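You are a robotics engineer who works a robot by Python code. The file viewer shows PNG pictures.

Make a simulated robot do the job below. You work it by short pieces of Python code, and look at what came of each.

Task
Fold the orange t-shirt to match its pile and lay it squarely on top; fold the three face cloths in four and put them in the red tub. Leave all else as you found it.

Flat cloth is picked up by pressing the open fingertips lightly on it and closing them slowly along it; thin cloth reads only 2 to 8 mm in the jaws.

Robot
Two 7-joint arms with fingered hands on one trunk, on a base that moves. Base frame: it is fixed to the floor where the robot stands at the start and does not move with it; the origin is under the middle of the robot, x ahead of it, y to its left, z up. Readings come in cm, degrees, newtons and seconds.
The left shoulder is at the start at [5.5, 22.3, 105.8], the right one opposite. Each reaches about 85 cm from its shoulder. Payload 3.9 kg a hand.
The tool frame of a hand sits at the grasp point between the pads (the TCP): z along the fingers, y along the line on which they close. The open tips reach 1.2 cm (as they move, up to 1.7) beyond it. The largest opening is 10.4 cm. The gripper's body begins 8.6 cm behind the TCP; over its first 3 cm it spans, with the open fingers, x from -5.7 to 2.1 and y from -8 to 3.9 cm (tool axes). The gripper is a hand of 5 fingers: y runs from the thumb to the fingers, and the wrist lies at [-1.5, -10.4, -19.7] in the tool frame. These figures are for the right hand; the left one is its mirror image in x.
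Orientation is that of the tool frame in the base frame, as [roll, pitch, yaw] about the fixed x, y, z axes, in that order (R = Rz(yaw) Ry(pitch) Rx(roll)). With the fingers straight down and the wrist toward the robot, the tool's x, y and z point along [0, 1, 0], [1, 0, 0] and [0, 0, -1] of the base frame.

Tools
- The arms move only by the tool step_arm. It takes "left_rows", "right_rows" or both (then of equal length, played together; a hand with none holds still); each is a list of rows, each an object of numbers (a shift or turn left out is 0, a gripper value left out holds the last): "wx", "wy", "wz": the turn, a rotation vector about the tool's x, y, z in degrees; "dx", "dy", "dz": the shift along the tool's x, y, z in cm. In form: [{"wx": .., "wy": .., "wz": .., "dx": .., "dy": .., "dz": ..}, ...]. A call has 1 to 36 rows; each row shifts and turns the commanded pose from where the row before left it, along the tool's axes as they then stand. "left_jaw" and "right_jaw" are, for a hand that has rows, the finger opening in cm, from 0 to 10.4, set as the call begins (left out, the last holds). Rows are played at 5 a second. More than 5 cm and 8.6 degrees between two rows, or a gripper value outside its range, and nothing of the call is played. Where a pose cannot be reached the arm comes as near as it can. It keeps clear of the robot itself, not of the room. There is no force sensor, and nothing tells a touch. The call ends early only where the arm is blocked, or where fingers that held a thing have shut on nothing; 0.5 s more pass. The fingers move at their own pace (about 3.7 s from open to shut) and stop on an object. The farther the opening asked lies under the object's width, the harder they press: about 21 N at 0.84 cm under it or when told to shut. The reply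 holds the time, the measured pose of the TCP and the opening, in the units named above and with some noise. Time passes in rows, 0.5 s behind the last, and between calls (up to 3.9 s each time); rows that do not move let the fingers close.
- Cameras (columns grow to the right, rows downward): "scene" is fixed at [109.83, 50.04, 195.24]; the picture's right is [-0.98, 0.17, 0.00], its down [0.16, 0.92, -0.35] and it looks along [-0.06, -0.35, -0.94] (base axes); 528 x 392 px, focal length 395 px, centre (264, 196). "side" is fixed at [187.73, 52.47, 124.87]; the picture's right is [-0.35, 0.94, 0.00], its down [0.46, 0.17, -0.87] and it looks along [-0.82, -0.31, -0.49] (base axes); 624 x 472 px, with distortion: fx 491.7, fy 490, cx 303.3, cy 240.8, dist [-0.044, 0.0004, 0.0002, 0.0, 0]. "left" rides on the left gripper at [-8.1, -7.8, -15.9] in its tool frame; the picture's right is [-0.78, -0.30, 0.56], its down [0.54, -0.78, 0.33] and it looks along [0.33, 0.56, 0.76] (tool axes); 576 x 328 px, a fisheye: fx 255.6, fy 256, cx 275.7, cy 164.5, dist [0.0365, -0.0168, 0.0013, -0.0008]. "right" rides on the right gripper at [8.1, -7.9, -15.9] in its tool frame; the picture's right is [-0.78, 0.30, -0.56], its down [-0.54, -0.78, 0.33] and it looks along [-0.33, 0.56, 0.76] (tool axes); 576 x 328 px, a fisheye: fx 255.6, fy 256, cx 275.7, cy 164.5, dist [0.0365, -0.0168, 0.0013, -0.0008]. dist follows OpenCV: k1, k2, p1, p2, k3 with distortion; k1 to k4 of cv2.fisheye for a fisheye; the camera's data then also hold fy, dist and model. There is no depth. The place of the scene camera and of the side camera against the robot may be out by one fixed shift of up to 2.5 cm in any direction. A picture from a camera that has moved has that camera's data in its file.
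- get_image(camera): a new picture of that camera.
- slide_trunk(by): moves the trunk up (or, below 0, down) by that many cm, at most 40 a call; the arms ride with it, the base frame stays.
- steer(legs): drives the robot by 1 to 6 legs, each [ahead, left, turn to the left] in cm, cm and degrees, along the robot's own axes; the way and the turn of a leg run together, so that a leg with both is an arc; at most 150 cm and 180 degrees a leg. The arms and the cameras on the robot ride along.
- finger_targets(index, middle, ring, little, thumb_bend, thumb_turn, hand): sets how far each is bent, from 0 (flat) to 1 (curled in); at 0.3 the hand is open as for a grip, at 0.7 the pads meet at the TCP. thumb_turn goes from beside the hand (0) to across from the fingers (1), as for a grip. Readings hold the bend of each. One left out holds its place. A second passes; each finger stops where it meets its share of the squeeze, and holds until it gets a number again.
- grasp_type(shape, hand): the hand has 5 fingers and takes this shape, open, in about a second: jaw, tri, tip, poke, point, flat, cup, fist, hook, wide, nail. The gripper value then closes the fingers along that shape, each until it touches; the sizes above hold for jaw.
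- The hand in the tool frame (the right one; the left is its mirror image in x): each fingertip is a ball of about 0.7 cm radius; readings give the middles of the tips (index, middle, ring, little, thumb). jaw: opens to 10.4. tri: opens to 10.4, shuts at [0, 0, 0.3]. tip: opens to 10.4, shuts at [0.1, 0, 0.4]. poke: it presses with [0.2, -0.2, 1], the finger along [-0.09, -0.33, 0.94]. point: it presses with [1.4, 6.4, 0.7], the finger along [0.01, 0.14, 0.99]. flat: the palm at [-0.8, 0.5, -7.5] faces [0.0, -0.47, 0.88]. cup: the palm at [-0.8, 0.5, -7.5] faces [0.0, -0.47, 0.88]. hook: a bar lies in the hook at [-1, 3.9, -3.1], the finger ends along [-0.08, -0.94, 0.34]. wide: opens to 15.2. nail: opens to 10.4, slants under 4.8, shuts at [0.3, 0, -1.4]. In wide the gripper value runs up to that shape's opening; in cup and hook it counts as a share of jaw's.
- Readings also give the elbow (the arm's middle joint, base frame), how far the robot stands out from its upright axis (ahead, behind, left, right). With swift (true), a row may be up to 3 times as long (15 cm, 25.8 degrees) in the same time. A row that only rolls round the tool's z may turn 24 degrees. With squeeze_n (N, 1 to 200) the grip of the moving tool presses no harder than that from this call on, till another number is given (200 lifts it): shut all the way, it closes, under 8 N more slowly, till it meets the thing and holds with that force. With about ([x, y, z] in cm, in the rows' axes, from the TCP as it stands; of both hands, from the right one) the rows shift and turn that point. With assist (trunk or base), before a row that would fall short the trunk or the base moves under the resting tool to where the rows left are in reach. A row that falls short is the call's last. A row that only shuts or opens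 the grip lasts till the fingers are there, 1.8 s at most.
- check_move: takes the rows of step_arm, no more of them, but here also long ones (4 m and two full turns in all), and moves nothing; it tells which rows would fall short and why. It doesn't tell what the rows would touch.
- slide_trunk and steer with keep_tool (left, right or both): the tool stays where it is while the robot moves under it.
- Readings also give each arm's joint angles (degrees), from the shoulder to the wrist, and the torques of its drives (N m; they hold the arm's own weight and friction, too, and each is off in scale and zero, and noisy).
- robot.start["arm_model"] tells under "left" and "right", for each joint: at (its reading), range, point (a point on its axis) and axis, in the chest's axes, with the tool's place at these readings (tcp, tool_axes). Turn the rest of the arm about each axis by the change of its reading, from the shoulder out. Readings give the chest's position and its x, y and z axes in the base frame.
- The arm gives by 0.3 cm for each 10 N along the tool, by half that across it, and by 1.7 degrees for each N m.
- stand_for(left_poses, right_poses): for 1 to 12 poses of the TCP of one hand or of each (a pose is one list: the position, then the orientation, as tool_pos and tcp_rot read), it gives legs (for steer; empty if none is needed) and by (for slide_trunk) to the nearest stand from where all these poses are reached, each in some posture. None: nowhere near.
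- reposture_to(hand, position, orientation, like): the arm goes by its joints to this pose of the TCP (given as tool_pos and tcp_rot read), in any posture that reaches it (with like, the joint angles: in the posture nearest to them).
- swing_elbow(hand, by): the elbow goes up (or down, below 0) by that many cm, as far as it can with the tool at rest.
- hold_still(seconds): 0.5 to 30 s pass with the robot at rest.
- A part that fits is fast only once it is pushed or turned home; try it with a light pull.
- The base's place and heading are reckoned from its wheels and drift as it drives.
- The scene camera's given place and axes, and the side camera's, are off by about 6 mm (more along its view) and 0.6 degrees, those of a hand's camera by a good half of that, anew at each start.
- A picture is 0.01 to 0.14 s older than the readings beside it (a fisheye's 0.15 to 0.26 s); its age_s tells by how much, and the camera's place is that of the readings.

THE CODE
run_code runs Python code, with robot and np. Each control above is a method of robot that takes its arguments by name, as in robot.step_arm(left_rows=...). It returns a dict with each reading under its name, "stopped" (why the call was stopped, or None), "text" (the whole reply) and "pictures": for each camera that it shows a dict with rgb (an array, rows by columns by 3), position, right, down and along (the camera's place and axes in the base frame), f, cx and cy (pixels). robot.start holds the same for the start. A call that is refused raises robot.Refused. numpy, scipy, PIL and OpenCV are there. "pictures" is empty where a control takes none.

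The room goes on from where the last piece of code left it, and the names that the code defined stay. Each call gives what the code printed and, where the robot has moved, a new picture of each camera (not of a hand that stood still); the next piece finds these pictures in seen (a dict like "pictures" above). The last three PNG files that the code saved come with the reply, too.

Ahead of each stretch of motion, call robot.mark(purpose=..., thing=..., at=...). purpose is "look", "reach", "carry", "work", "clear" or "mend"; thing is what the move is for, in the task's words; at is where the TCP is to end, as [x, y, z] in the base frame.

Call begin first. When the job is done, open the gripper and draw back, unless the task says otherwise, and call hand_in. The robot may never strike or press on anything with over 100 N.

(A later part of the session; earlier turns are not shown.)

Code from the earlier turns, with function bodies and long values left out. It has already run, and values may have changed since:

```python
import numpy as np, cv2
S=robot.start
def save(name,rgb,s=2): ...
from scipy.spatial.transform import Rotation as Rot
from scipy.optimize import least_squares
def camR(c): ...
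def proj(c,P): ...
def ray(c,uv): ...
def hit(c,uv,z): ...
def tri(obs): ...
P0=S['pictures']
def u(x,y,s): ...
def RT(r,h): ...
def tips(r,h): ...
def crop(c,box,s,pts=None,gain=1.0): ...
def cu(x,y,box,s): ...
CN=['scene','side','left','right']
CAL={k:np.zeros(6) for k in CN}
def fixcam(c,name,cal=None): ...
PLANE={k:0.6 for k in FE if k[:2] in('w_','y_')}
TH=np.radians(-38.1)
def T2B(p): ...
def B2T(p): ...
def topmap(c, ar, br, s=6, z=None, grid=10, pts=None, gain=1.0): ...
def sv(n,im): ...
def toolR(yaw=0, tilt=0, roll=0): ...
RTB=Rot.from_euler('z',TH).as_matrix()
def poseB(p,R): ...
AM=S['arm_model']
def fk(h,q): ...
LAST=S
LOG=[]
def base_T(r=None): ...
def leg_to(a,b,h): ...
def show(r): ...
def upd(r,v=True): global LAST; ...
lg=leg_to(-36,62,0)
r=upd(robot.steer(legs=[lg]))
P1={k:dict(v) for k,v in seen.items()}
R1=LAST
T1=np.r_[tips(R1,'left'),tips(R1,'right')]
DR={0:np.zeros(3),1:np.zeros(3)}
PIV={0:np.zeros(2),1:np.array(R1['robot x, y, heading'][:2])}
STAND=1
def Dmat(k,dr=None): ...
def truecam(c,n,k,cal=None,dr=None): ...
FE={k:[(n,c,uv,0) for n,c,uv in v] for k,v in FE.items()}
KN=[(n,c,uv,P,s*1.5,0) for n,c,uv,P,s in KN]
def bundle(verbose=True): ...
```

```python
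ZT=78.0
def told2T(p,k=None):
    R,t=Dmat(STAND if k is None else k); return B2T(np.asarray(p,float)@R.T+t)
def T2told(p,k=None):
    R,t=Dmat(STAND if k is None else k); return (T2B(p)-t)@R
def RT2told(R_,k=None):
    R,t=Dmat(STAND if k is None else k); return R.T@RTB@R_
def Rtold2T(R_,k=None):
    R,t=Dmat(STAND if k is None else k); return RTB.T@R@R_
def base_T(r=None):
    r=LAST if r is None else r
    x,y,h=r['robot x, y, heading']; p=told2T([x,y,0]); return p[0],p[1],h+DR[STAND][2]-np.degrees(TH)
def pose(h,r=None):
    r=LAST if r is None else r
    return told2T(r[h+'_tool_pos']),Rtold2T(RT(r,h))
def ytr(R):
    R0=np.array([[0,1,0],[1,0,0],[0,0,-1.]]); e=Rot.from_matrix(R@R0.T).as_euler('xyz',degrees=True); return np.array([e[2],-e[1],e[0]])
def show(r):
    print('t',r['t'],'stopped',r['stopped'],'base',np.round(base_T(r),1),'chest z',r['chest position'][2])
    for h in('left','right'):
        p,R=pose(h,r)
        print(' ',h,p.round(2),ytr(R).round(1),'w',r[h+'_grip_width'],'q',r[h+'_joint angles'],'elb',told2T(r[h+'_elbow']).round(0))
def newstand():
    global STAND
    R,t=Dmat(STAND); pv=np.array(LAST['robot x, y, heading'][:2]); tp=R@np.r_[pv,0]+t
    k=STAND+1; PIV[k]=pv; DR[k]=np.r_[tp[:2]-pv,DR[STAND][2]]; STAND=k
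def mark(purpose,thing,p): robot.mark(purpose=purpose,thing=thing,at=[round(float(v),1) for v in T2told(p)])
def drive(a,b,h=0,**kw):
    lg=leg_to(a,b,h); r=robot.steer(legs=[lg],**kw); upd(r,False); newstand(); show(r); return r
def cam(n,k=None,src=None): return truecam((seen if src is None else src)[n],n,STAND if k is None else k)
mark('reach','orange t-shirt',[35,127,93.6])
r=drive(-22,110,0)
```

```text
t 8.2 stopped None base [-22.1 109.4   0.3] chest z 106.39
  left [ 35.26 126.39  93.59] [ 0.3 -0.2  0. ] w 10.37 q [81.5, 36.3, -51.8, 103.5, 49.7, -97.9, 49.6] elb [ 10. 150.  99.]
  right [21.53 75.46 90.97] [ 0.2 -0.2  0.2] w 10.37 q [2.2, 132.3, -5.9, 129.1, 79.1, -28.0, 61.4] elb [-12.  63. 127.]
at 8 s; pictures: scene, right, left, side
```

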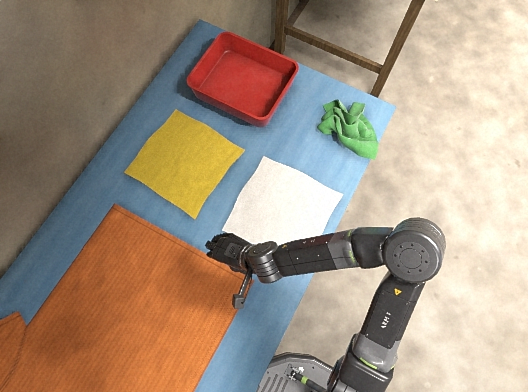

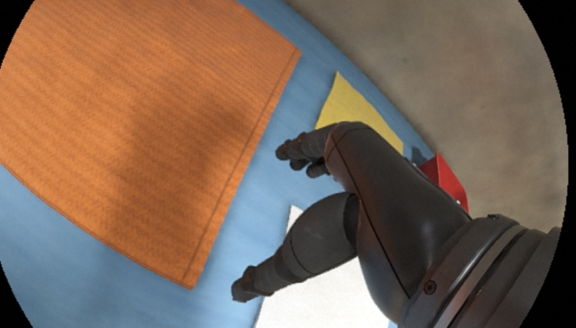

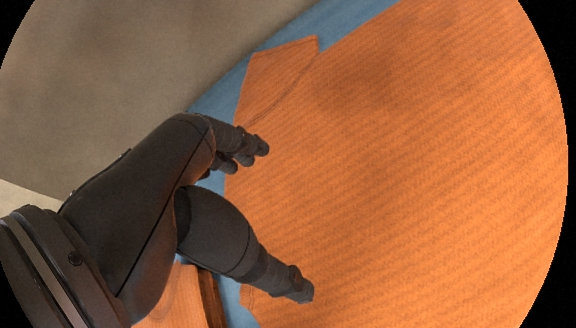

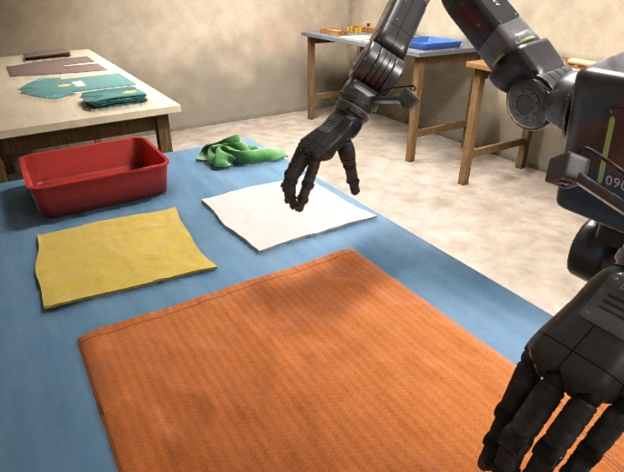

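```python
P2={k:dict(v) for k,v in seen.items()}; R2=LAST
def chest(r=None):
    r=LAST if r is None else r
    return told2T(r['chest position']),Rtold2T(np.array(r['chest axes']).T)
_AX={h:np.array([np.array(a)/np.linalg.norm(a) for a in AM[h]['axis']]) for h in AM}
def rod(a,t):
    K=np.array([[0,-a[2],a[1]],[a[2],0,-a[0]],[-a[1],a[0],0]]); return np.eye(3)+np.sin(t)*K+(1-np.cos(t))*K@K
def fk(h,q):
    m=AM[h]; R=np.eye(3); t=np.zeros(3); pts=[];axs=[]
    for i in range(7):
        ax=_AX[h][i]; p=np.array(m['point'][i])
        pts.append(R@p+t); axs.append(R@ax)
        Ri=rod(ax,np.radians(q[i]-m['at'][i])); t=t+R@(p-Ri@p); R=R@Ri
    return R@np.array(m['tcp'])+t, R@np.array(m['tool_axes']).T, np.array(pts),np.array(axs)
def ik(h,p,R,q0=None,ch=None,it=60):
    cp,cR=chest() if ch is None else ch
    p=cR.T@(np.asarray(p,float)-cp); R=cR.T@R
    q=np.array(LAST[h+'_joint angles'] if q0 is None else q0,float); lim=np.array(AM[h]['range']); lo=lim[:,0]+3; hi=lim[:,1]-3
    for i in range(it):
        pp,RR,pts,axs=fk(h,q); e=np.r_[p-pp,20*Rot.from_matrix(R@RR.T).as_rotvec()]
        if np.linalg.norm(e)<0.02: break
        J=np.vstack([np.cross(axs,pp-pts).T,20*axs.T]); w=np.ones(7)
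        for _ in range(3):
            Jw=J*w; dq=np.degrees(w*(Jw.T@np.linalg.solve(Jw@Jw.T+1.0*np.eye(6),e)))
            bad=((q>=hi)&(dq>0))|((q<=lo)&(dq<0))
            if not bad.any(): break
            w[bad]=0
        m=np.abs(dq).max(); dq*=min(1,12/max(m,1e-9)); q=np.clip(q+dq,lo,hi)
    return q,np.linalg.norm(e),cR@pts[3]+cp
# hand camera relative to tool, and a mask of what the hand hides
REL={}
for h in('left','right'):
    c=P2[h]; Rt=RT(R2,h); REL[h]=(Rt.T@(c['position']-np.array(R2[h+'_tool_pos'])),camR(c)@Rt)
def simcam(h,p,R):
    c=dict(P2[h]); Rb=RTB@R; c['position']=T2B(p)+Rb@REL[h][0]; c['right'],c['down'],c['along']=REL[h][1]@Rb.T; return fixcam(c,h)
MASK={}
m=np.zeros((328,576),np.uint8); cv2.circle(m,(276,164),288,1,-1)
cv2.fillPoly(m,[np.array([[0,205],[55,205],[170,110],[205,110],[272,140],[272,165],[215,185],[320,280],[318,308],[180,262],[135,328],[0,328]])],0); MASK['left']=m
m=np.zeros((328,576),np.uint8); cv2.circle(m,(276,164),288,1,-1)
cv2.fillPoly(m,[np.array([[576,222],[475,213],[370,118],[335,118],[272,145],[280,170],[330,192],[228,280],[230,305],[355,262],[400,328],[576,328]])],0); MASK['right']=m
def vis(h,p,R,pts):
    uv=proj(simcam(h,p,R),T2B(np.array(pts,float))); ok=(uv[:,0]>3)&(uv[:,0]<572)&(uv[:,1]>3)&(uv[:,1]<324)
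    o=np.zeros(len(uv),bool); o[ok]=MASK[h][uv[ok,1].astype(int),uv[ok,0].astype(int)]>0; return o
tg=[[a,b,81.5] for a in(6,24,42) for b in(151,168,187)]+[[40,146,78],[40,135,78],[22,142,78],[58,142,78],[3,131,78],[10,116,78],[76,131,78]]
best=[]
for a in range(10,60,8):
 for b in range(150,195,8):
  for z in(98,106,114):
   for yaw in(-30,0,20,40,60):
    for tilt in(-15,0,15,30):
     for roll in(-20,0,20):
      R=toolR(yaw,tilt,roll); v=vis('left',[a,b,z],R,tg)
      if v[:9].all() and v.sum()>=14: best.append((v.sum(),np.linalg.norm(np.array([a,b,z])-pose('left')[0])+.3*np.degrees(Rot.from_matrix(R@toolR().T).magnitude()),a,b,z,yaw,tilt,roll))
best.sort(key=lambda x:x[1]-6*x[0]); print(len(best))
for x in best[:25]:
    q,e,el=ik('left',x[2:5],toolR(*x[5:])); print(x,q.round(0),round(e,2),el.round(0))
```

```text
65
(np.int64(15), np.float64(51.171775498121725), 26, 150, 114, 60, -15, 20) [ 154.   37. -134.   68.  101. -112.   60.] 0.01 [ -0. 150. 127.]
(np.int64(15), np.float64(53.640071982236144), 18, 158, 114, -30, -15, 20) [ 134.   74.  -75.   91.   90. -112.  -23.] 0.0 [ -8. 163. 112.]
(np.int64(14), np.float64(49.024771956596226), 18, 150, 114, 40, 0, 20) [ 167.   56. -125.  105.   86. -112.   61.] 0.82 [ -8. 158. 124.]
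(np.int64(15), np.float64(58.10228886222373), 10, 158, 114, 40, -15, 0) [ 167.   82. -110.   99.   89. -112.   47.] 6.06 [-14. 164. 111.]
(np.int64(16), np.float64(64.64594281494354), 18, 174, 114, 20, -15, -20) [ 141.   65.  -79.   29.   78. -111.   -5.] 0.01 [ -5. 160. 117.]
(np.int64(14), np.float64(52.80494738499519), 10, 158, 114, 20, 15, 0) [ 84. 109. -24. 119.  91. -88.  34.] 0.01 [-26. 163. 110.]
(np.int64(15), np.float64(61.999187679936625), 10, 166, 114, -30, 0, 20) [  80.   98.  -19.   92.  101. -102.  -36.] 0.0 [-20. 164. 109.]
(np.int64(14), np.float64(56.07654053728468), 10, 166, 106, 20, 15, 0) [ 80. 126. -49. 116.  96. -57.  19.] 0.0 [-33. 159. 113.]
(np.int64(15), np.float64(62.186183073831415), 18, 174, 106, 20, -15, -20) [ 100.   74.  -33.   50.   70. -112.    1.] 0.0 [ -7. 163. 108.]
(np.int64(15), np.float64(62.661937703202206), 26, 174, 114, -30, -15, 0) [ 134.   51.  -65.   17.   65. -111.  -63.] 3.42 [  2. 154. 121.]
(np.int64(15), np.float64(63.7701341355289), 10, 174, 106, 20, 0, -20) [ 70. 112. -43.  77. 119. -77.  -2.] 0.0 [-26. 162. 113.]
(np.int64(16), np.float64(70.70134038792814), 18, 182, 114, -30, 0, 0) [ 141.   63.  -54.   17.   58. -112.  -73.] 4.33 [ -5. 158. 121.]
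(np.int64(14), np.float64(58.70710767770748), 10, 166, 114, 20, 15, 0) [ 82. 114. -31. 106.  94. -79.  19.] 0.0 [-28. 162. 111.]
(np.int64(16), np.float64(72.3657333158328), 10, 182, 106, -30, 15, 0) [ 146.   73.  -81.    7.   91. -112.  -84.] 0.07 [ -9. 162. 114.]
(np.int64(15), np.float64(67.02190106453976), 18, 182, 106, 0, -15, -20) [ 134.   60.  -39.    5.   36. -108.  -46.] 4.47 [ -3. 160. 114.]
(np.int64(16), np.float64(73.39846173272583), 10, 182, 114, -30, 0, 0) [ 158.   60. -142.    5.  130. -112.  -82.] 2.77 [-10. 161. 119.]
(np.int64(16), np.float64(74.43762067180218), 10, 182, 114, -30, 15, 0) [  -9.  114.   15.   13.  155. -107.  -80.] 3.71 [ -8. 161. 118.]
(np.int64(15), np.float64(68.5356649888701), 18, 182, 106, -30, 0, 0) [ 134.   61.  -32.    5.   39. -107.  -83.] 2.2 [ -4. 161. 114.]
(np.int64(14), np.float64(64.00444915493603), 10, 166, 114, 40, -15, 0) [ 167.   83. -110.   84.   79. -112.   30.] 5.28 [-14. 164. 111.]
(np.int64(16), np.float64(76.24724787556177), 26, 190, 106, -30, 0, -20) [ 133.   60.  -38.    5.   43. -106.  -77.] 15.11 [ -3. 161. 114.]
(np.int64(14), np.float64(64.6401050181739), 18, 174, 114, -30, -15, 0) [ 147.   50. -138.    8.  126. -112.  -71.] 0.08 [ -1. 156. 121.]
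(np.int64(14), np.float64(65.11756245817539), 10, 174, 114, 20, 15, 0) [ 78. 113. -32.  90.  97. -76.   4.] 0.0 [-27. 162. 112.]
(np.int64(14), np.float64(65.37926215699636), 18, 174, 114, -30, 0, 20) [ 104.   74.  -27.   63.   71. -111.  -55.] 0.01 [ -7. 163. 108.]
(np.int64(16), np.float64(77.42096307440701), 10, 190, 114, 0, 0, -20) [ 162.   66.  -42.    5.   23. -107.  -57.] 8.33 [-10. 162. 117.]
(np.int64(16), np.float64(78.22267114729691), 26, 190, 114, -30, 0, -20) [ 134.   62.  -38.   17.   45. -112.  -69.] 16.75 [ -4. 159. 120.]
at 8 s; pictures: none, as the robot has not moved
```

```python
mark('look','pile of t-shirts',[35,126,105.6])
r=upd(robot.slide_trunk(by=12)); print(r['chest position'],r['chest axes'],r['stands out'],r['trunk travel left (down, up)'],chest()[0])
```

```text
t 10.2 stopped None base [-22.1 109.4   0.3] chest z 118.67
  left [ 35.31 126.33 105.52] [ 0.2 -0.2 -0.1] w 10.37 q [66.8, 26.5, -38.9, 94.8, 38.0, -100.6, 37.6] elb [  7. 145. 107.]
  right [ 21.53  75.36 102.83] [ 0.3 -0.4  0.1] w 10.37 q [-16.7, 120.1, 10.8, 122.3, 77.8, -40.7, 55.7] elb [-13.  59. 134.]
[97.51, 83.47, 118.67] [[0.7801, -0.6248, -0.0323], [0.6252, 0.7805, 0.001], [0.0246, -0.0209, 0.9995]] [65.0, 37.0, 44.0, 59.0] [-30.2, 9.0] [-23.97575662 109.08592486 118.67      ]
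at 10 s; pictures: scene, right, left, side
```

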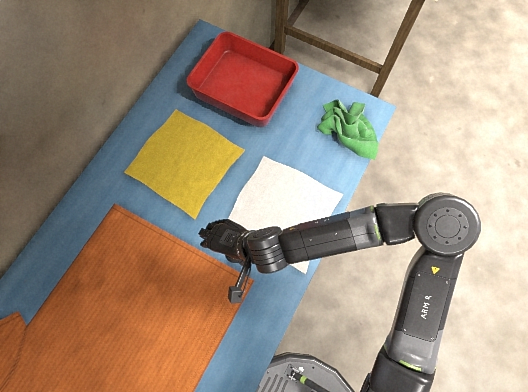

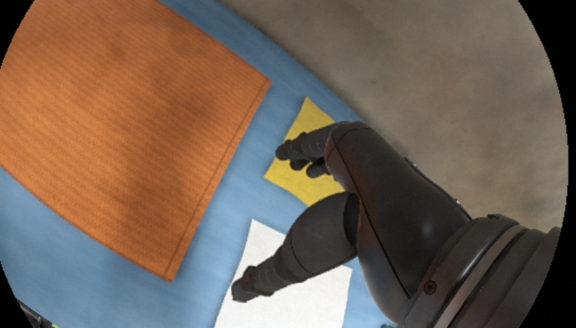

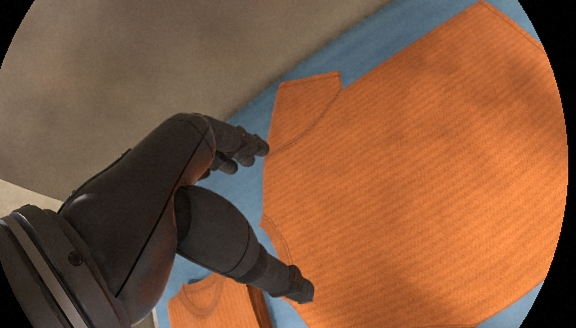

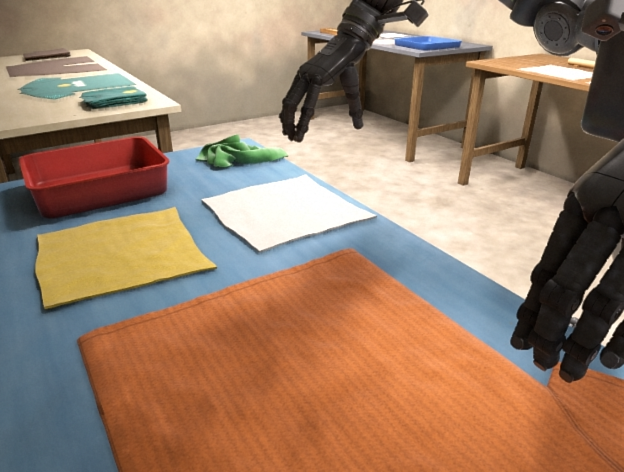

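```python
P3={k:dict(v) for k,v in seen.items()}; R3=LAST
from scipy.interpolate import CubicSpline, PchipInterpolator
from scipy.spatial.transform import Slerp
CMD={}
def sync(h=None):
    for k in([h] if h else('left','right')): CMD[k]=pose(k)
sync()
def mkrows(h,path):
    p,R=CMD[h]; rows=[]
    for q,Q in path:
        d=R.T@(np.asarray(q,float)-p); w=np.degrees(Rot.from_matrix(R.T@Q).as_rotvec())
        rows.append(dict(dx=float(d[0]),dy=float(d[1]),dz=float(d[2]),wx=float(w[0]),wy=float(w[1]),wz=float(w[2]))); p,R=np.asarray(q,float),Q
    return rows
def ease(n,k=0.25):
    t=(np.arange(n)+.5)/n; v=np.minimum(1,np.minimum(t,1-t)/k*0.75+0.25) if k>0 else np.ones(n); return np.cumsum(v)/v.sum()
def spline(h,wps,n=None,v=4.0,w=7.0,k=0.2,start=None):
    # wps: list of (pos,R); smooth path from the commanded pose
    st=CMD[h] if start is None else start
    P=np.array([st[0]]+[np.asarray(x[0],float) for x in wps]); Rs=Rot.from_matrix([st[1]]+[x[1] for x in wps])
    seg=[max(np.linalg.norm(P[i+1]-P[i])/v,np.degrees((Rs[i].inv()*Rs[i+1]).magnitude())/w,1e-3) for i in range(len(P)-1)]
    s=np.r_[0,np.cumsum(seg)]
    if n is None: n=max(1,int(np.ceil(s[-1]*(1.2 if k>0 else 1.0))))
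    f=PchipInterpolator(s,P); sl=Slerp(s,Rs); ts=np.clip(ease(n,k)*s[-1],0,s[-1])
    return [(f(t),sl(t).as_matrix()) for t in ts]
def both(L,Rr,**kw):
    n=max(len(spline('left',L,**kw)),len(spline('right',Rr,**kw))); return spline('left',L,n=n,**kw),spline('right',Rr,n=n,**kw)
def hold(h,n): return [CMD[h]]*n
def check(L=None,R=None):
    kw={}
    if L: kw['left_rows']=mkrows('left',L)
    if R: kw['right_rows']=mkrows('right',R)
    return robot.check_move(**kw)['text']
def go(L=None,R=None,lj=None,rj=None,v=True,**kw):
    if L: kw['left_rows']=mkrows('left',L)
    if R: kw['right_rows']=mkrows('right',R)
    if lj is not None: kw['left_jaw']=lj
    if rj is not None: kw['right_jaw']=rj
    r=upd(robot.step_arm(**kw),v)
    for h,p in(('left',L),('right',R)):
        if p:
            CMD[h]=(np.asarray(p[-1][0],float),p[-1][1]); e=pose(h)[0]-CMD[h][0]
            if np.linalg.norm(e)>0.3: print('  off',h,e.round(2))
    if r['stopped']: print('STOPPED',r['stopped'])
    return r
tg=[[a,b,81.5] for a in(6,24,44) for b in(151,168,185)]+[[40,146,78],[40,135,78],[22,142,78],[58,142,78],[3,131,78],[10,116,78]]
best=[]
for a in range(10,50,6):
 for b in range(144,190,6):
  for z in(104,110,116):
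   for yaw in(-20,0,20,40):
    for tilt in(-20,-10,0,15):
     for roll in(-15,0,15):
      R=toolR(yaw,tilt,roll); v=vis('left',[a,b,z],R,tg)
      if v[:9].all() and v.sum()>=14: best.append((int(v.sum()),round(np.linalg.norm(np.array([a,b,z])-pose('left')[0])+.3*np.degrees(Rot.from_matrix(R@toolR().T).magnitude()),1),a,b,z,yaw,tilt,roll))
best.sort(key=lambda x:x[1]-6*x[0]); print(len(best))
for x in best[:20]:
    q,e,el=ik('left',x[2:5],toolR(*x[5:])); print(x,q.round(0),round(e,2),el.round(0))
```

```text
121
(15, np.float64(40.7), 10, 150, 116, 0, 0, 15) [ 55.  93. -14. 131.  84. -97.  30.] 0.0 [-20. 164. 121.]
(15, np.float64(44.2), 22, 156, 116, -20, -20, 15) [  86.   64.  -45.   88.   72. -112.  -13.] 0.0 [ -5. 160. 118.]
(14, np.float64(39.6), 22, 156, 116, 0, -10, 15) [  76.   64.  -32.   97.   62. -112.    7.] 0.0 [ -5. 161. 116.]
(14, np.float64(39.8), 28, 156, 116, 0, -20, 15) [  92.   53.  -51.   72.   59. -112.   -1.] 0.0 [  1. 157. 120.]
(14, np.float64(41.0), 16, 144, 116, 40, 0, 15) [ 137.   60. -110.  120.   81. -112.   83.] 0.0 [ -7. 159. 131.]
(14, np.float64(43.9), 10, 144, 110, 40, -10, 15) [ 132.   70. -108.  130.   86. -112.   86.] 0.0 [-10. 162. 127.]
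(14, np.float64(45.1), 16, 150, 116, 40, 0, 15) [ 135.   69. -107.  118.   74. -112.   71.] 0.01 [-10. 161. 127.]
(14, np.float64(45.3), 10, 144, 116, 40, -10, 15) [ 150.   64. -118.  124.   95. -112.   82.] 0.0 [-11. 160. 131.]
(14, np.float64(45.4), 10, 144, 116, 40, 0, 15) [ 152.   64. -120.  131.   89. -112.   88.] 0.0 [-12. 160. 132.]
(15, np.float64(52.1), 28, 168, 116, -20, -20, 0) [ 112.   40.  -43.    7.   46. -102.  -54.] 0.1 [  4. 152. 129.]
(15, np.float64(52.5), 10, 162, 116, -20, 0, 15) [  18.   69.   42.  109.   77. -112.  -20.] 0.0 [-16. 163. 109.]
(14, np.float64(46.6), 10, 144, 116, 40, 15, 15) [ 157.   60. -126.  141.   79. -112.   99.] 0.01 [-12. 159. 134.]
(14, np.float64(46.9), 22, 156, 116, 40, -10, 15) [ 113.   65.  -85.   92.   68. -112.   50.] 0.0 [ -6. 160. 124.]
(14, np.float64(47.1), 16, 168, 116, 0, 0, 0) [ 32.  81.  14.  85.  80. -96.  -7.] 0.0 [-16. 164. 115.]
(15, np.float64(53.4), 22, 168, 116, -20, -20, 0) [  97.   61.  -48.   49.   69. -112.  -36.] 0.0 [ -3. 159. 122.]
(14, np.float64(47.9), 10, 156, 116, 20, 0, 15) [  63.   93.  -25.  125.   74. -104.   39.] 0.01 [-20. 164. 121.]
(14, np.float64(47.9), 16, 162, 116, 20, 0, 0) [  34.   77.   12.  104.   68. -104.   25.] 0.01 [-15. 164. 114.]
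(15, np.float64(54.5), 16, 168, 110, 20, -10, -15) [ 23.  75.  20.  82.  76. -99.  15.] 0.0 [-16. 163. 112.]
(14, np.float64(49.0), 10, 150, 116, 40, 0, 15) [ 161.   73. -129.  128.   81. -112.   74.] 0.0 [-15. 162. 128.]
(14, np.float64(49.2), 16, 162, 110, -20, -10, 15) [ 18.  81.  15. 102.  80. -93. -17.] 0.0 [-17. 164. 115.]
at 10 s; pictures: none, as the robot has not moved
```

```python
tp=([14,160,114],toolR(0,0,8))
print(vis('left',*tp,tg))
L=spline('left',[tp]); print(len(L),check(L))
mark('look','pile of t-shirts',tp[0])
r=go(L)
```

```text
[ True  True  True  True  True  True  True  True  True  True  True  True
  True  True False]
13 every row is in reach
left fingertips at the last pose, as now bent (base frame): [[163.1, 95.3, 113.9], [164.2, 96.6, 114.0], [165.3, 97.8, 114.6], [165.9, 98.9, 116.7], [154.3, 103.1, 114.0]]
t 14.0 stopped None base [-22.1 109.4   0.3] chest z 118.7
  left [ 13.78 160.   114.25] [0.  0.2 8.1] w 10.37 q [48.3, 107.2, -27.5, 110.8, 93.9, -69.2, 10.6] elb [-26. 163. 126.]
  right [ 21.36  75.57 103.05] [ 0.3 -0.3  0. ] w 10.37 q [-16.8, 120.2, 10.9, 122.3, 77.8, -40.7, 55.9] elb [-13.  59. 134.]
  off left [-0.22 -0.    0.25]
at 14 s; pictures: scene, left, side
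```

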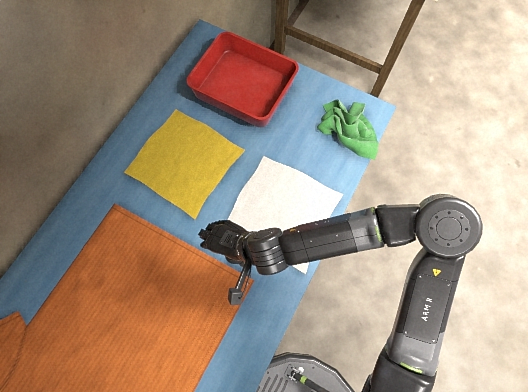

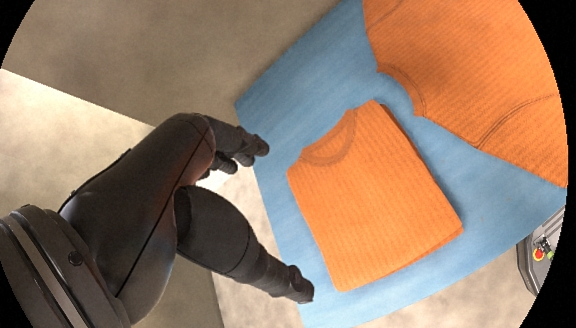

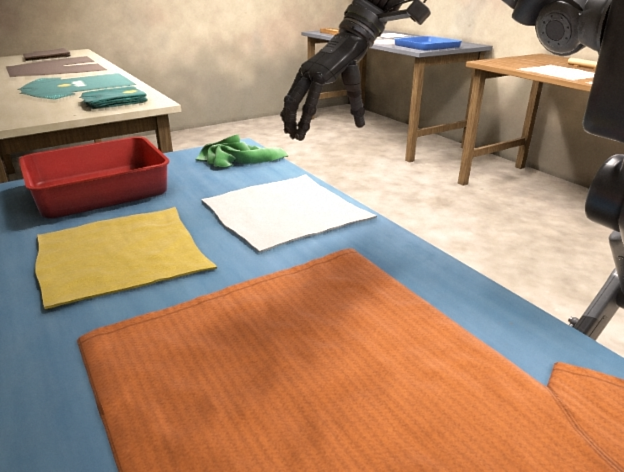

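```python
P4={k:dict(v) for k,v in seen.items()}; R4=LAST
save('a.png',P4['left']['rgb'],3); save('b.png',P3['left']['rgb'],3); save('c.png',P3['right']['rgb'],3)
```

```text
at 14 s; pictures: a.png, b.png, c.png
```

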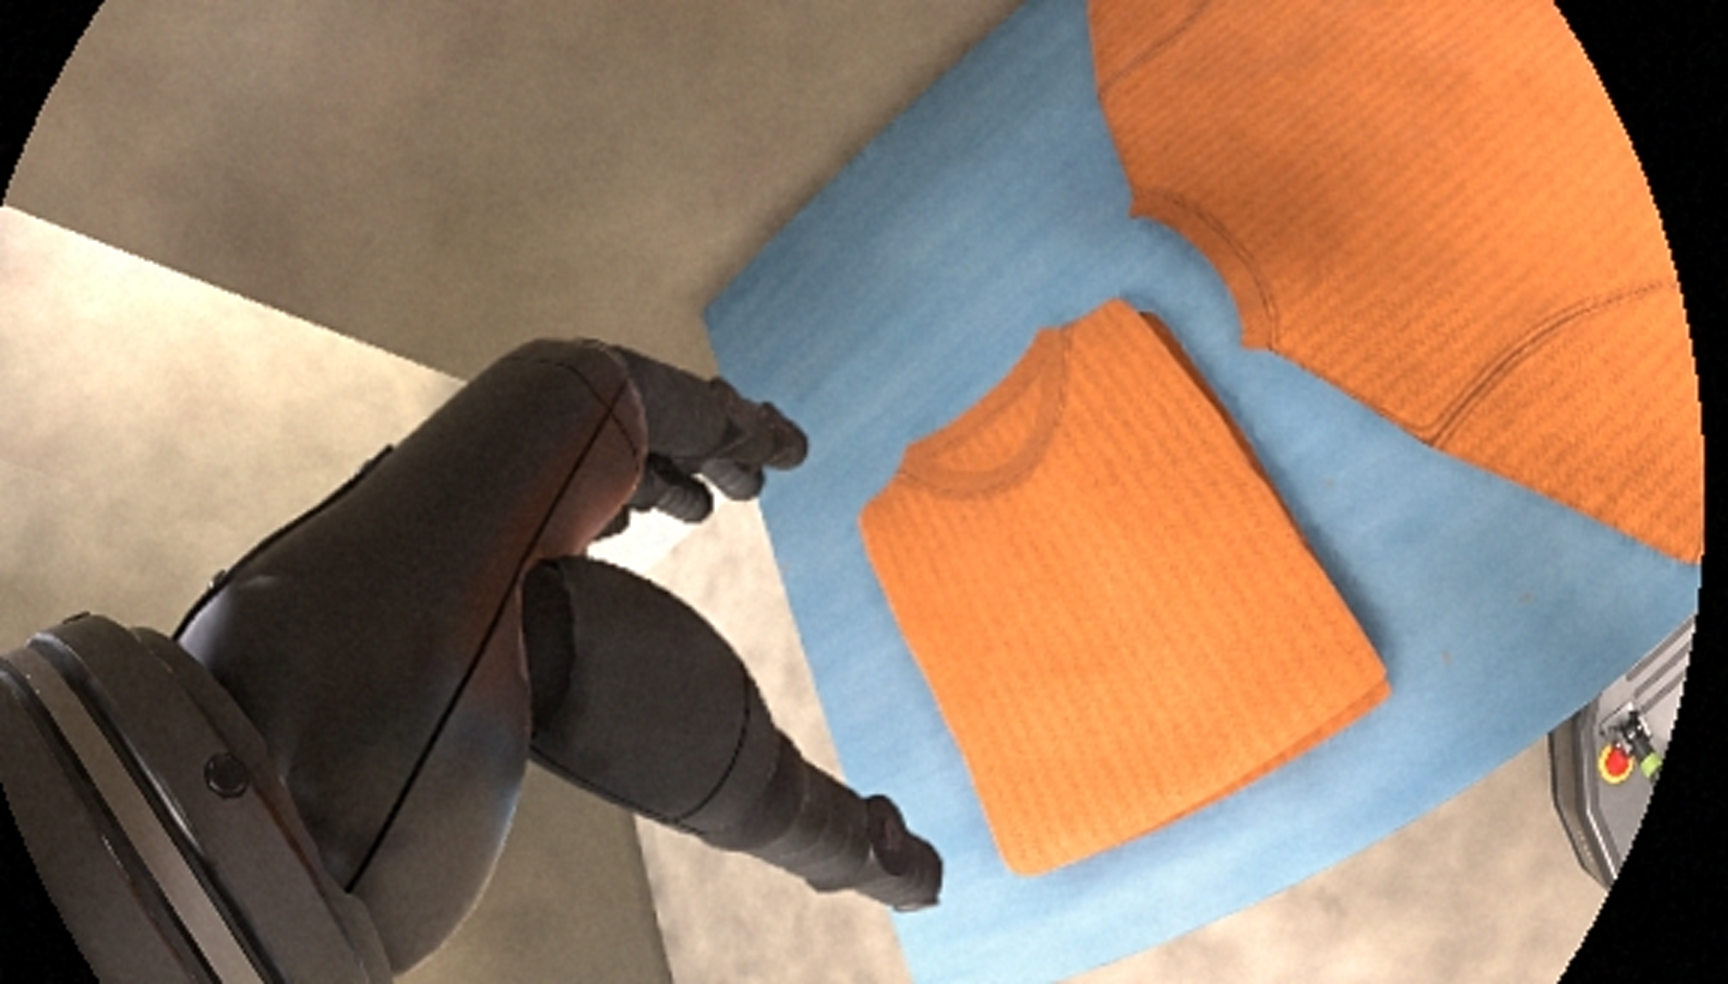

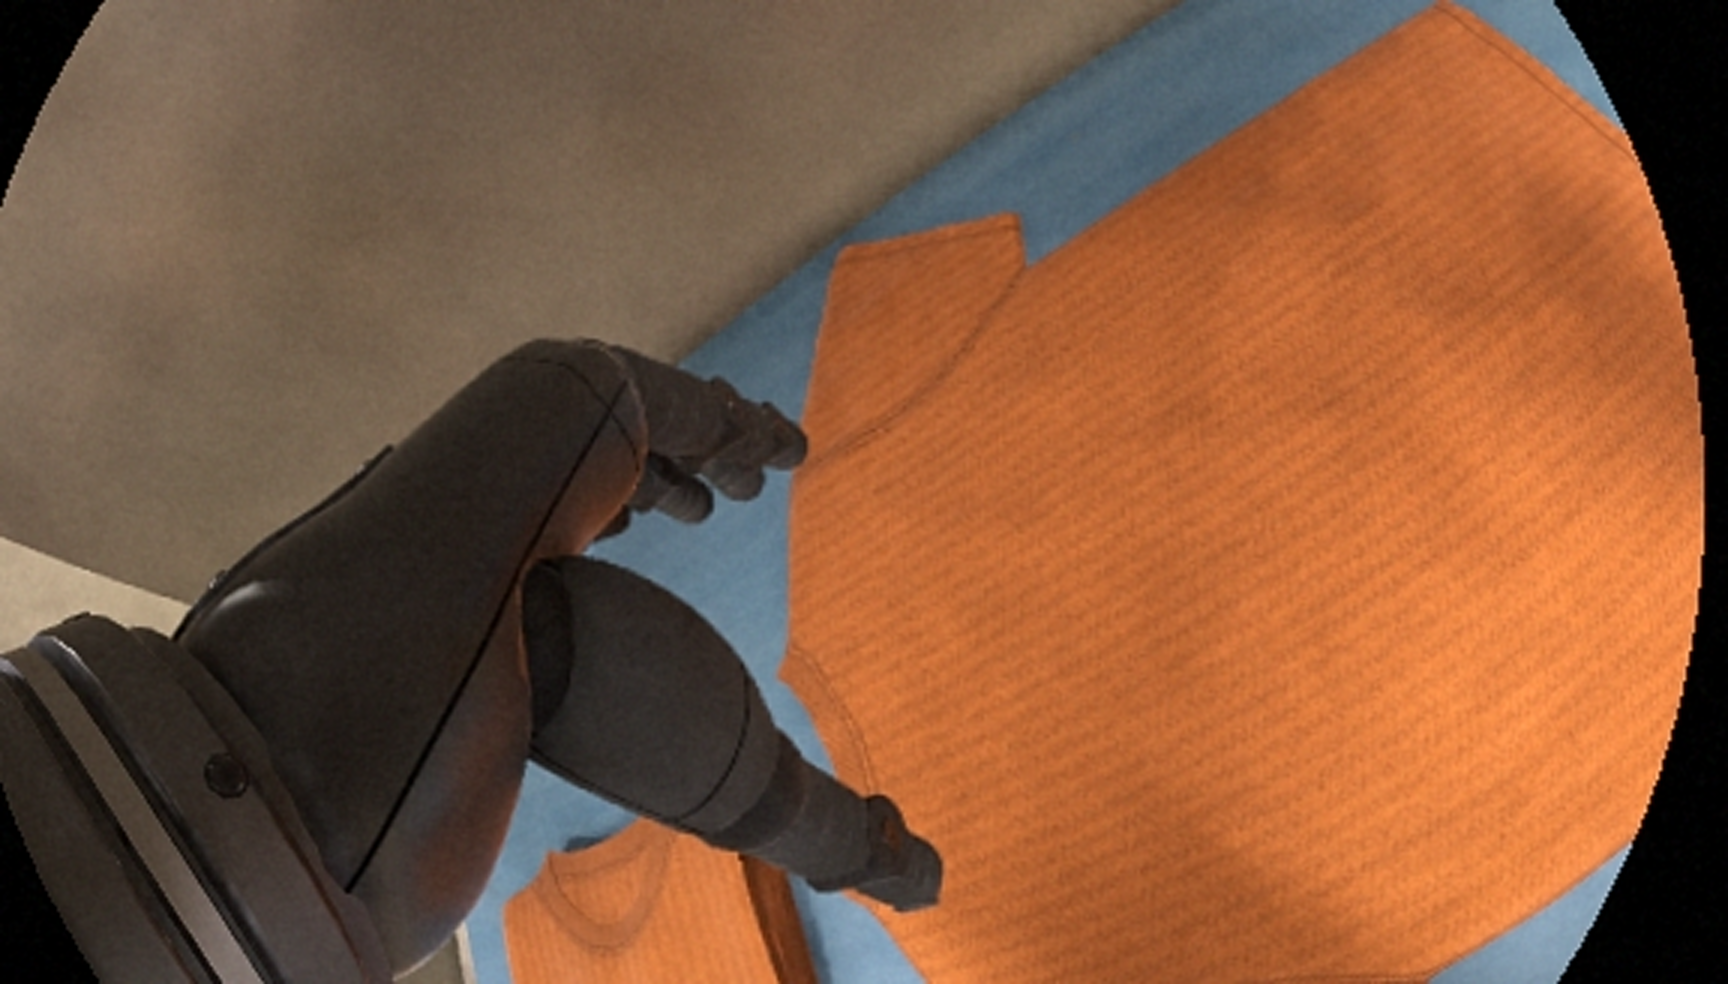

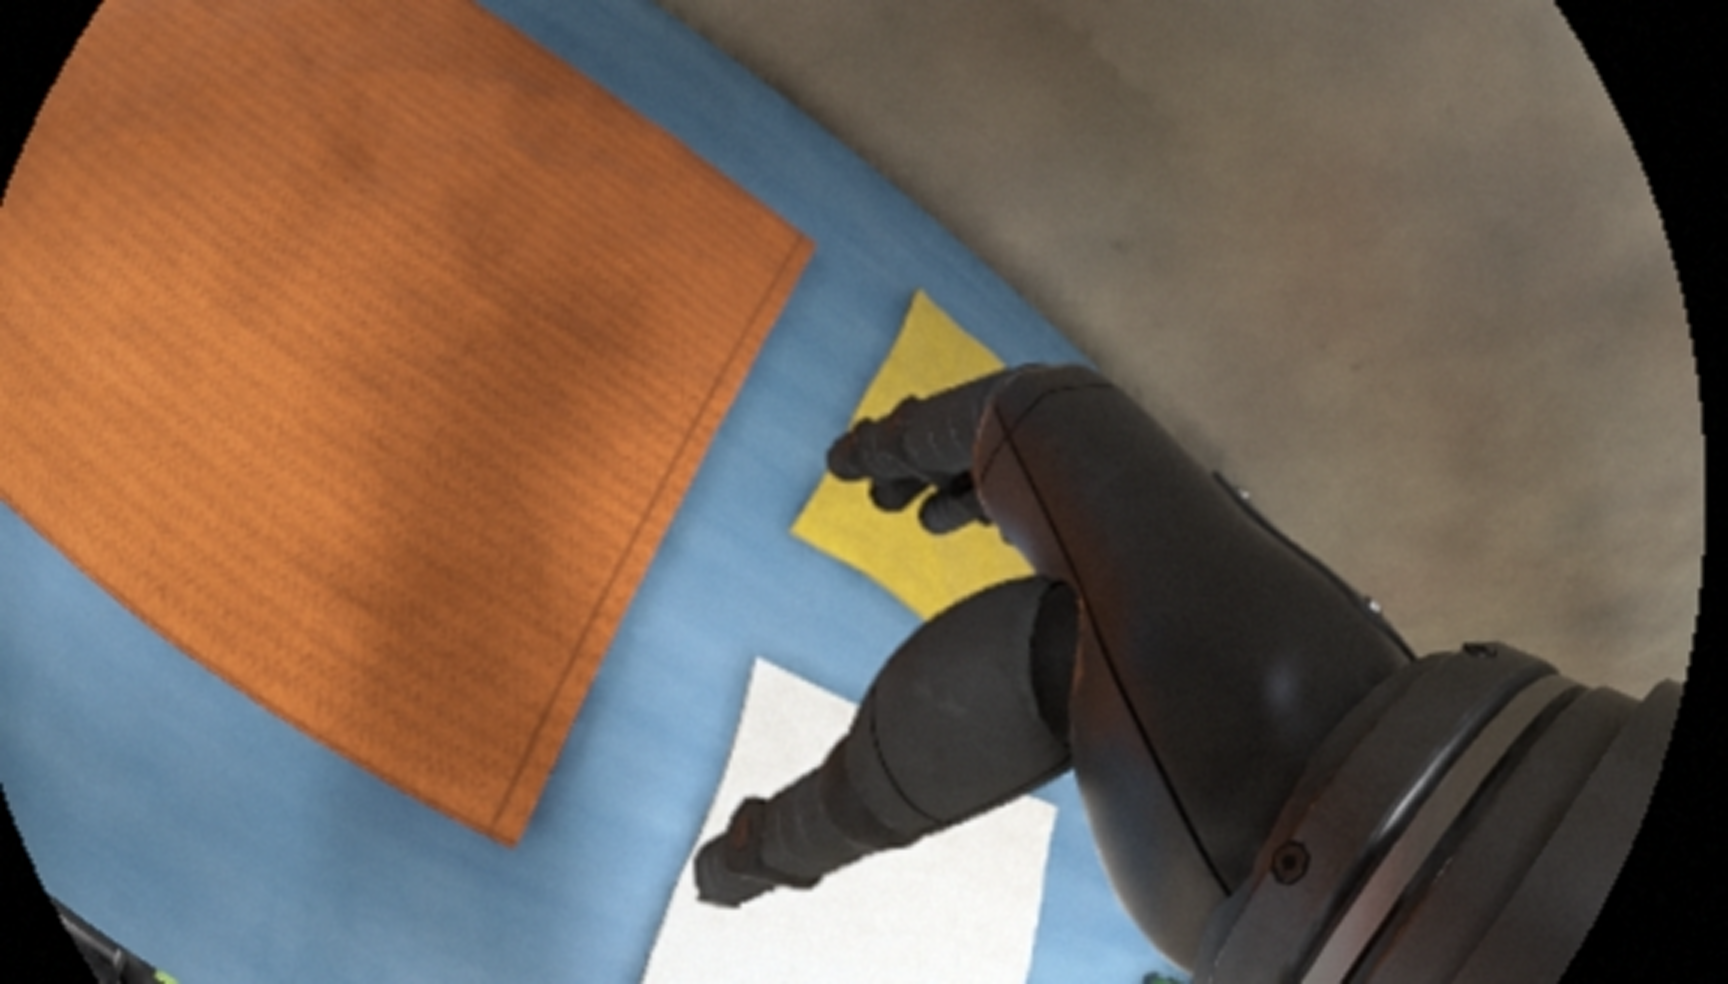

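```python
for k,x,y in [('s_f',817,243),('s_n',516,847),('y_fl',920,288),('y_nl',791,531),('w_fl',758,657),('w_fr',1057,807)]:
    FE[k].append(('right',P3['right'],u(x,y,3),2))
FE['s_f'].append(('left',P3['left'],u(1443,1,3),2))
FE['sl_f']=[('left',P3['left'],u(1018,212,3),2),('scene',P0['scene'],u(55,934,3),0),('left',P2['left'],np.array([317.,35.5]),2)]
FE['ap_f']=[('left',P3['left'],u(1027,266,3),2),('scene',P0['scene'],u(83,973,3),0)]
FE['col_f']=[('left',P3['left'],u(779,677,3),2),('left',P4['left'],u(1130,215,3),2)]
FE['pcol_l']=[('left',P3['left'],u(547,852,3),2),('left',P4['left'],u(905,443,3),2)]
FE['pcol_b']=[('left',P3['left'],u(607,949,3),2),('left',P4['left'],u(995,492,3),2)]
FE['psh_l']=[('left',P3['left'],u(505,905,3),2),('left',P4['left'],u(861,510,3),2)]
zt,XF=bundle()
cL=truecam(P4['left'],'left',2)
sv('a.png',topmap(cL,(-5,85),(110,200),12,z=78.3,grid=5))
sv('b.png',topmap(cL,(0,55),(140,195),18,z=82,grid=5))
sv('c.png',topmap(truecam(P3['left'],'left',2),(-5,85),(70,190),12,z=78.3,grid=5))
```

```text
{'scene': array([ 1.14, -0.26, -0.38,  0.53, -0.4 ,  0.16]), 'side': array([ 0.49, -0.6 ,  0.17,  0.05, -0.05, -0.13]), 'left': array([ 0.14, -0.03,  0.87,  0.32, -0.26,  0.26]), 'right': array([ 0.09, -0.17,  0.04, -0.09, -0.35, -0.23])} [-0.92  0.14  0.34] zt 77.9758141960708 +- 0.1650986245146828 cost 26.680808463725477 215 {0: array([0., 0., 0.]), 1: array([ 0.62431567, -0.42886314,  0.90043173]), 2: array([1.0669114 , 0.61573495, 0.91767444])}
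w_nr [ 2.9  38.91 78.67]
w_nl [ 2.36 66.94 78.57]
w_fl [30.74 67.15 78.63]
w_fr [31.33 38.96 78.59]
y_nr [37.79 39.98 78.58]
y_nl [39.72 68.11 78.38]
y_fl [67.99 65.59 78.74]
y_fr [66.16 37.6  78.61]
s_n [14.88 75.6  78.33]
s_f [64.76 75.55 78.12]
tab [-2.00e-02 -6.00e-02  7.77e+01]
g [-1.18 22.78 78.33]
tab2 [7.969e+01 4.000e-02 7.797e+01]
sl_f [ 70.14 115.17  77.93]
ap_f [ 65.71 116.92  77.67]
col_f [ 47.72 145.84  78.52]
pcol_l [ 42.68 171.46  80.6 ]
pcol_b [ 33.65 166.39  80.79]
psh_l [ 39.25 176.93  81.93]
at 14 s; pictures: a.png, b.png, c.png
```

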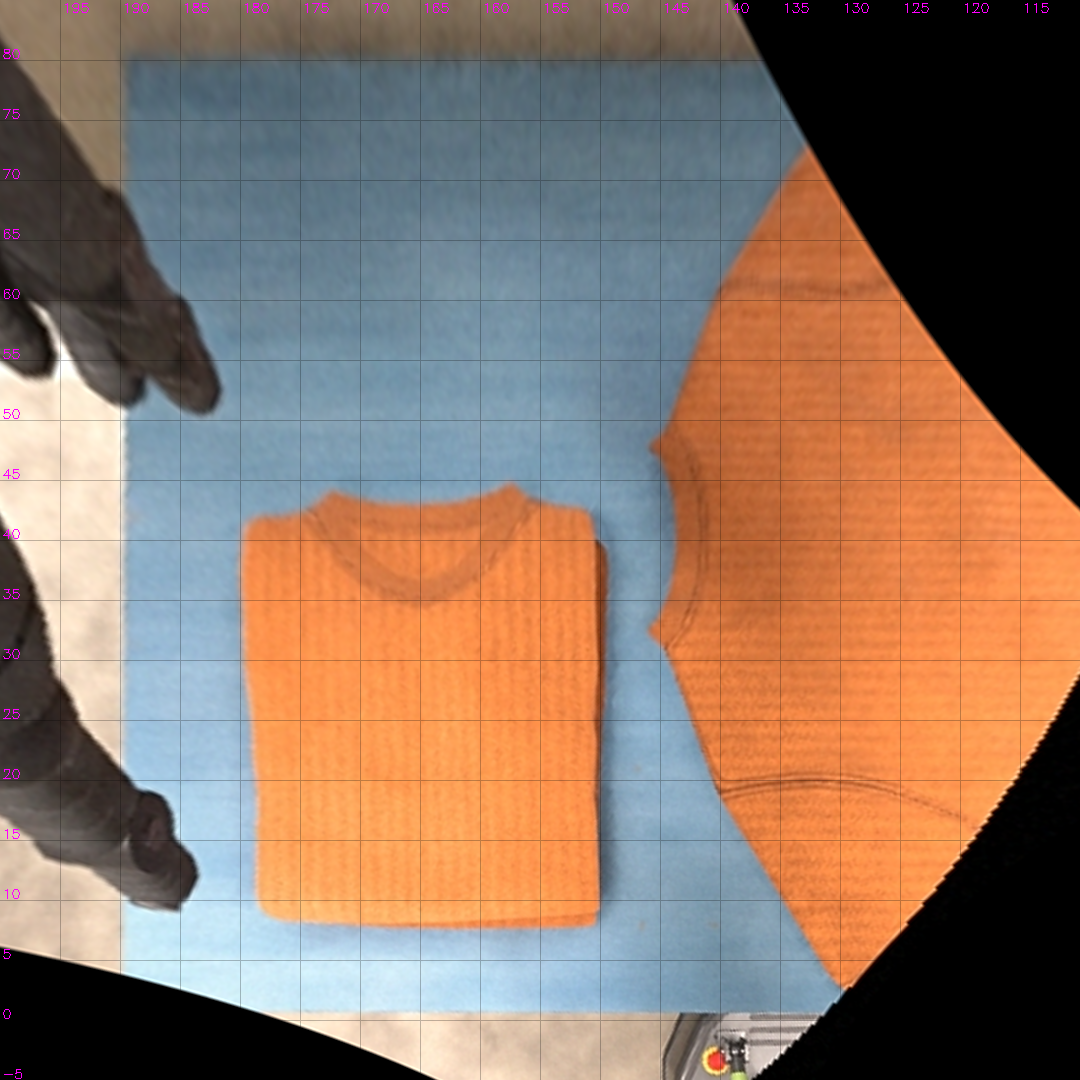

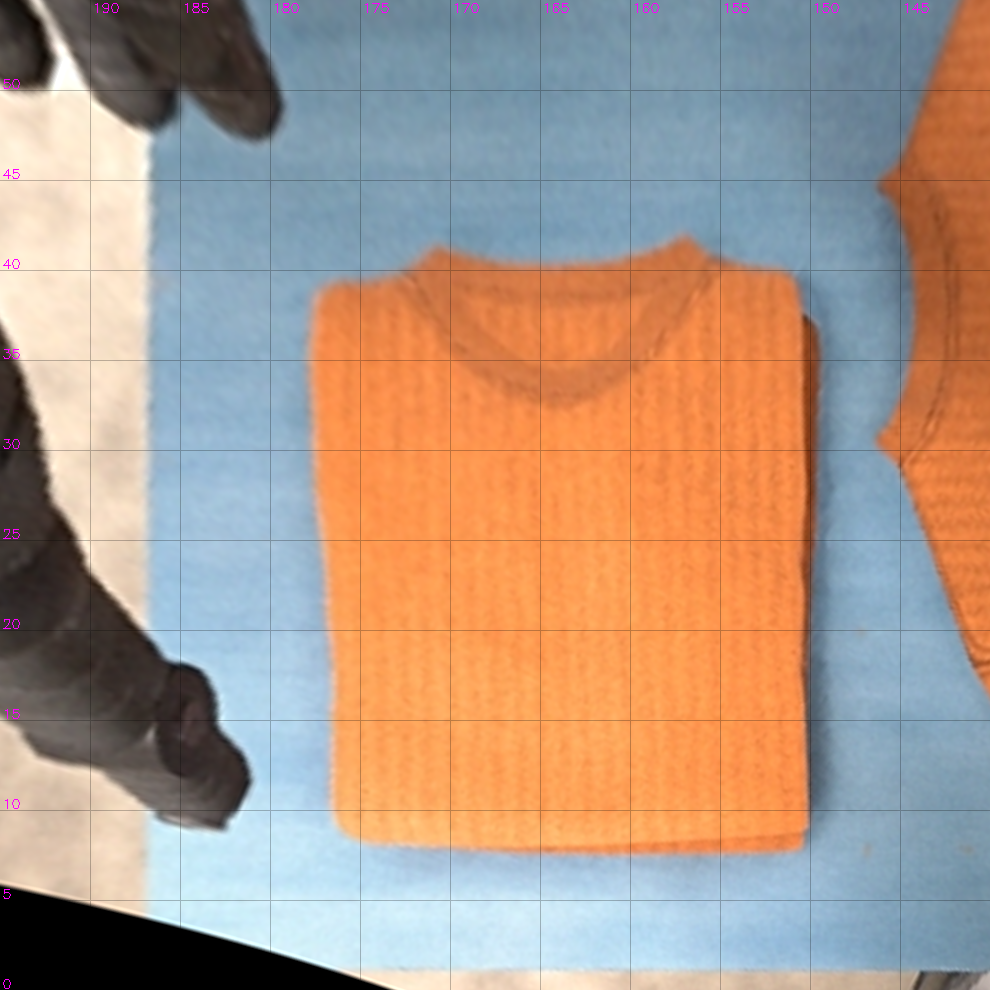

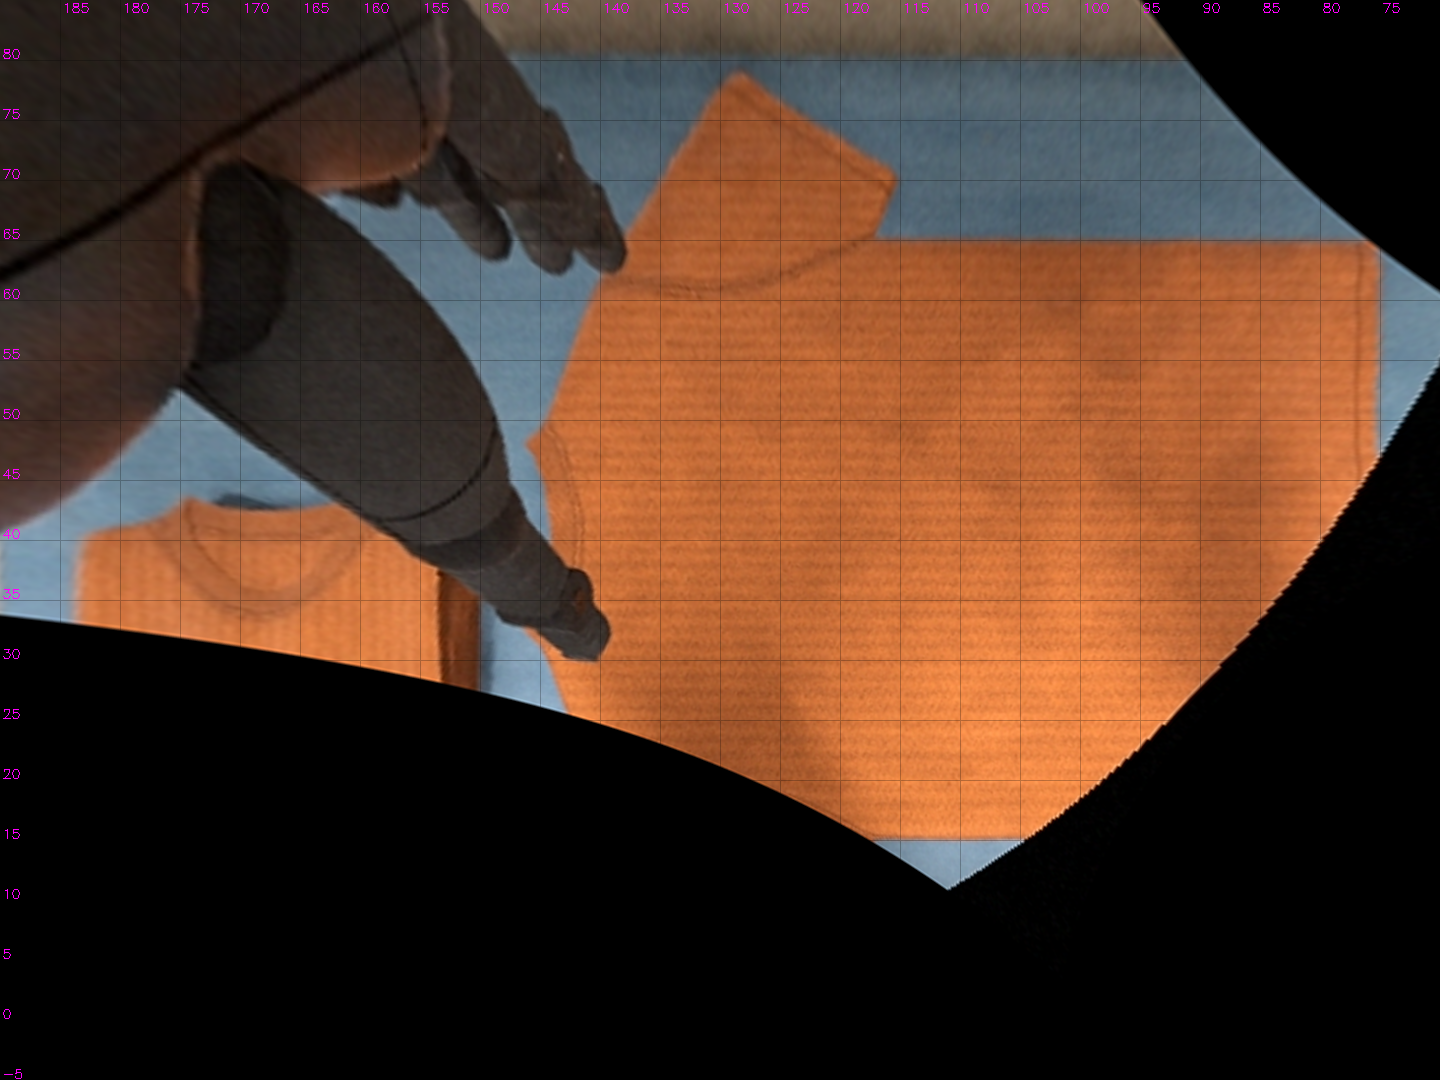

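```python
sync()
gl=np.array([6.3,128.2,84.]); gr=np.array([18.3,78.4,84.])
for h,g in(('left',gl),('right',gr)):
    for dz in(0,-4.5):
        q,e,el=ik(h,g+[0,0,dz],toolR()); print(h,q.round(0),round(e,2),el.round(0))
L,Rr=both([([8,134,92],toolR(0,0,2)),(gl,toolR())],[(gr,toolR())])
print(len(L),check(L,Rr))
```

```text
left [ 48.  57. -85. 141.  16. -85.  85.] 2.64 [ -6. 159. 105.]
left [ 25.  57. -72. 140.   2. -82.  80.] 0.0 [-12. 159. 101.]
right [-62. 115.  25. 124.  24. -41.  95.] 0.0 [ -6.  59. 123.]
right [-63. 142.   3. 119.  -6. -38. 147.] 0.02 [  4.  68. 128.]
14 left hand would fall short: row 7, 8, 9, 10, 11, 12, 13, 14 (row 7: joint 4 at its end (1 is at the shoulder); short by 1.8 cm and 0.0 degrees; the last pose is in reach with the trunk moved by 5.0 cm; with assist the robot looks for a place from which the rows are in reach)
left fingertips at the last pose, as now bent (base frame): [[136.5, 74.8, 83.7], [137.6, 76.0, 83.6], [138.8, 77.3, 84.0], [139.5, 78.6, 85.9], [127.8, 82.6, 83.8]]
right fingertips at the last pose, as now bent (base frame): [[115.3, 29.3, 83.8], [114.3, 27.9, 83.7], [113.2, 26.6, 84.1], [112.1, 25.6, 86.0], [105.8, 36.2, 83.8]]
at 14 s; pictures: scene, side
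```

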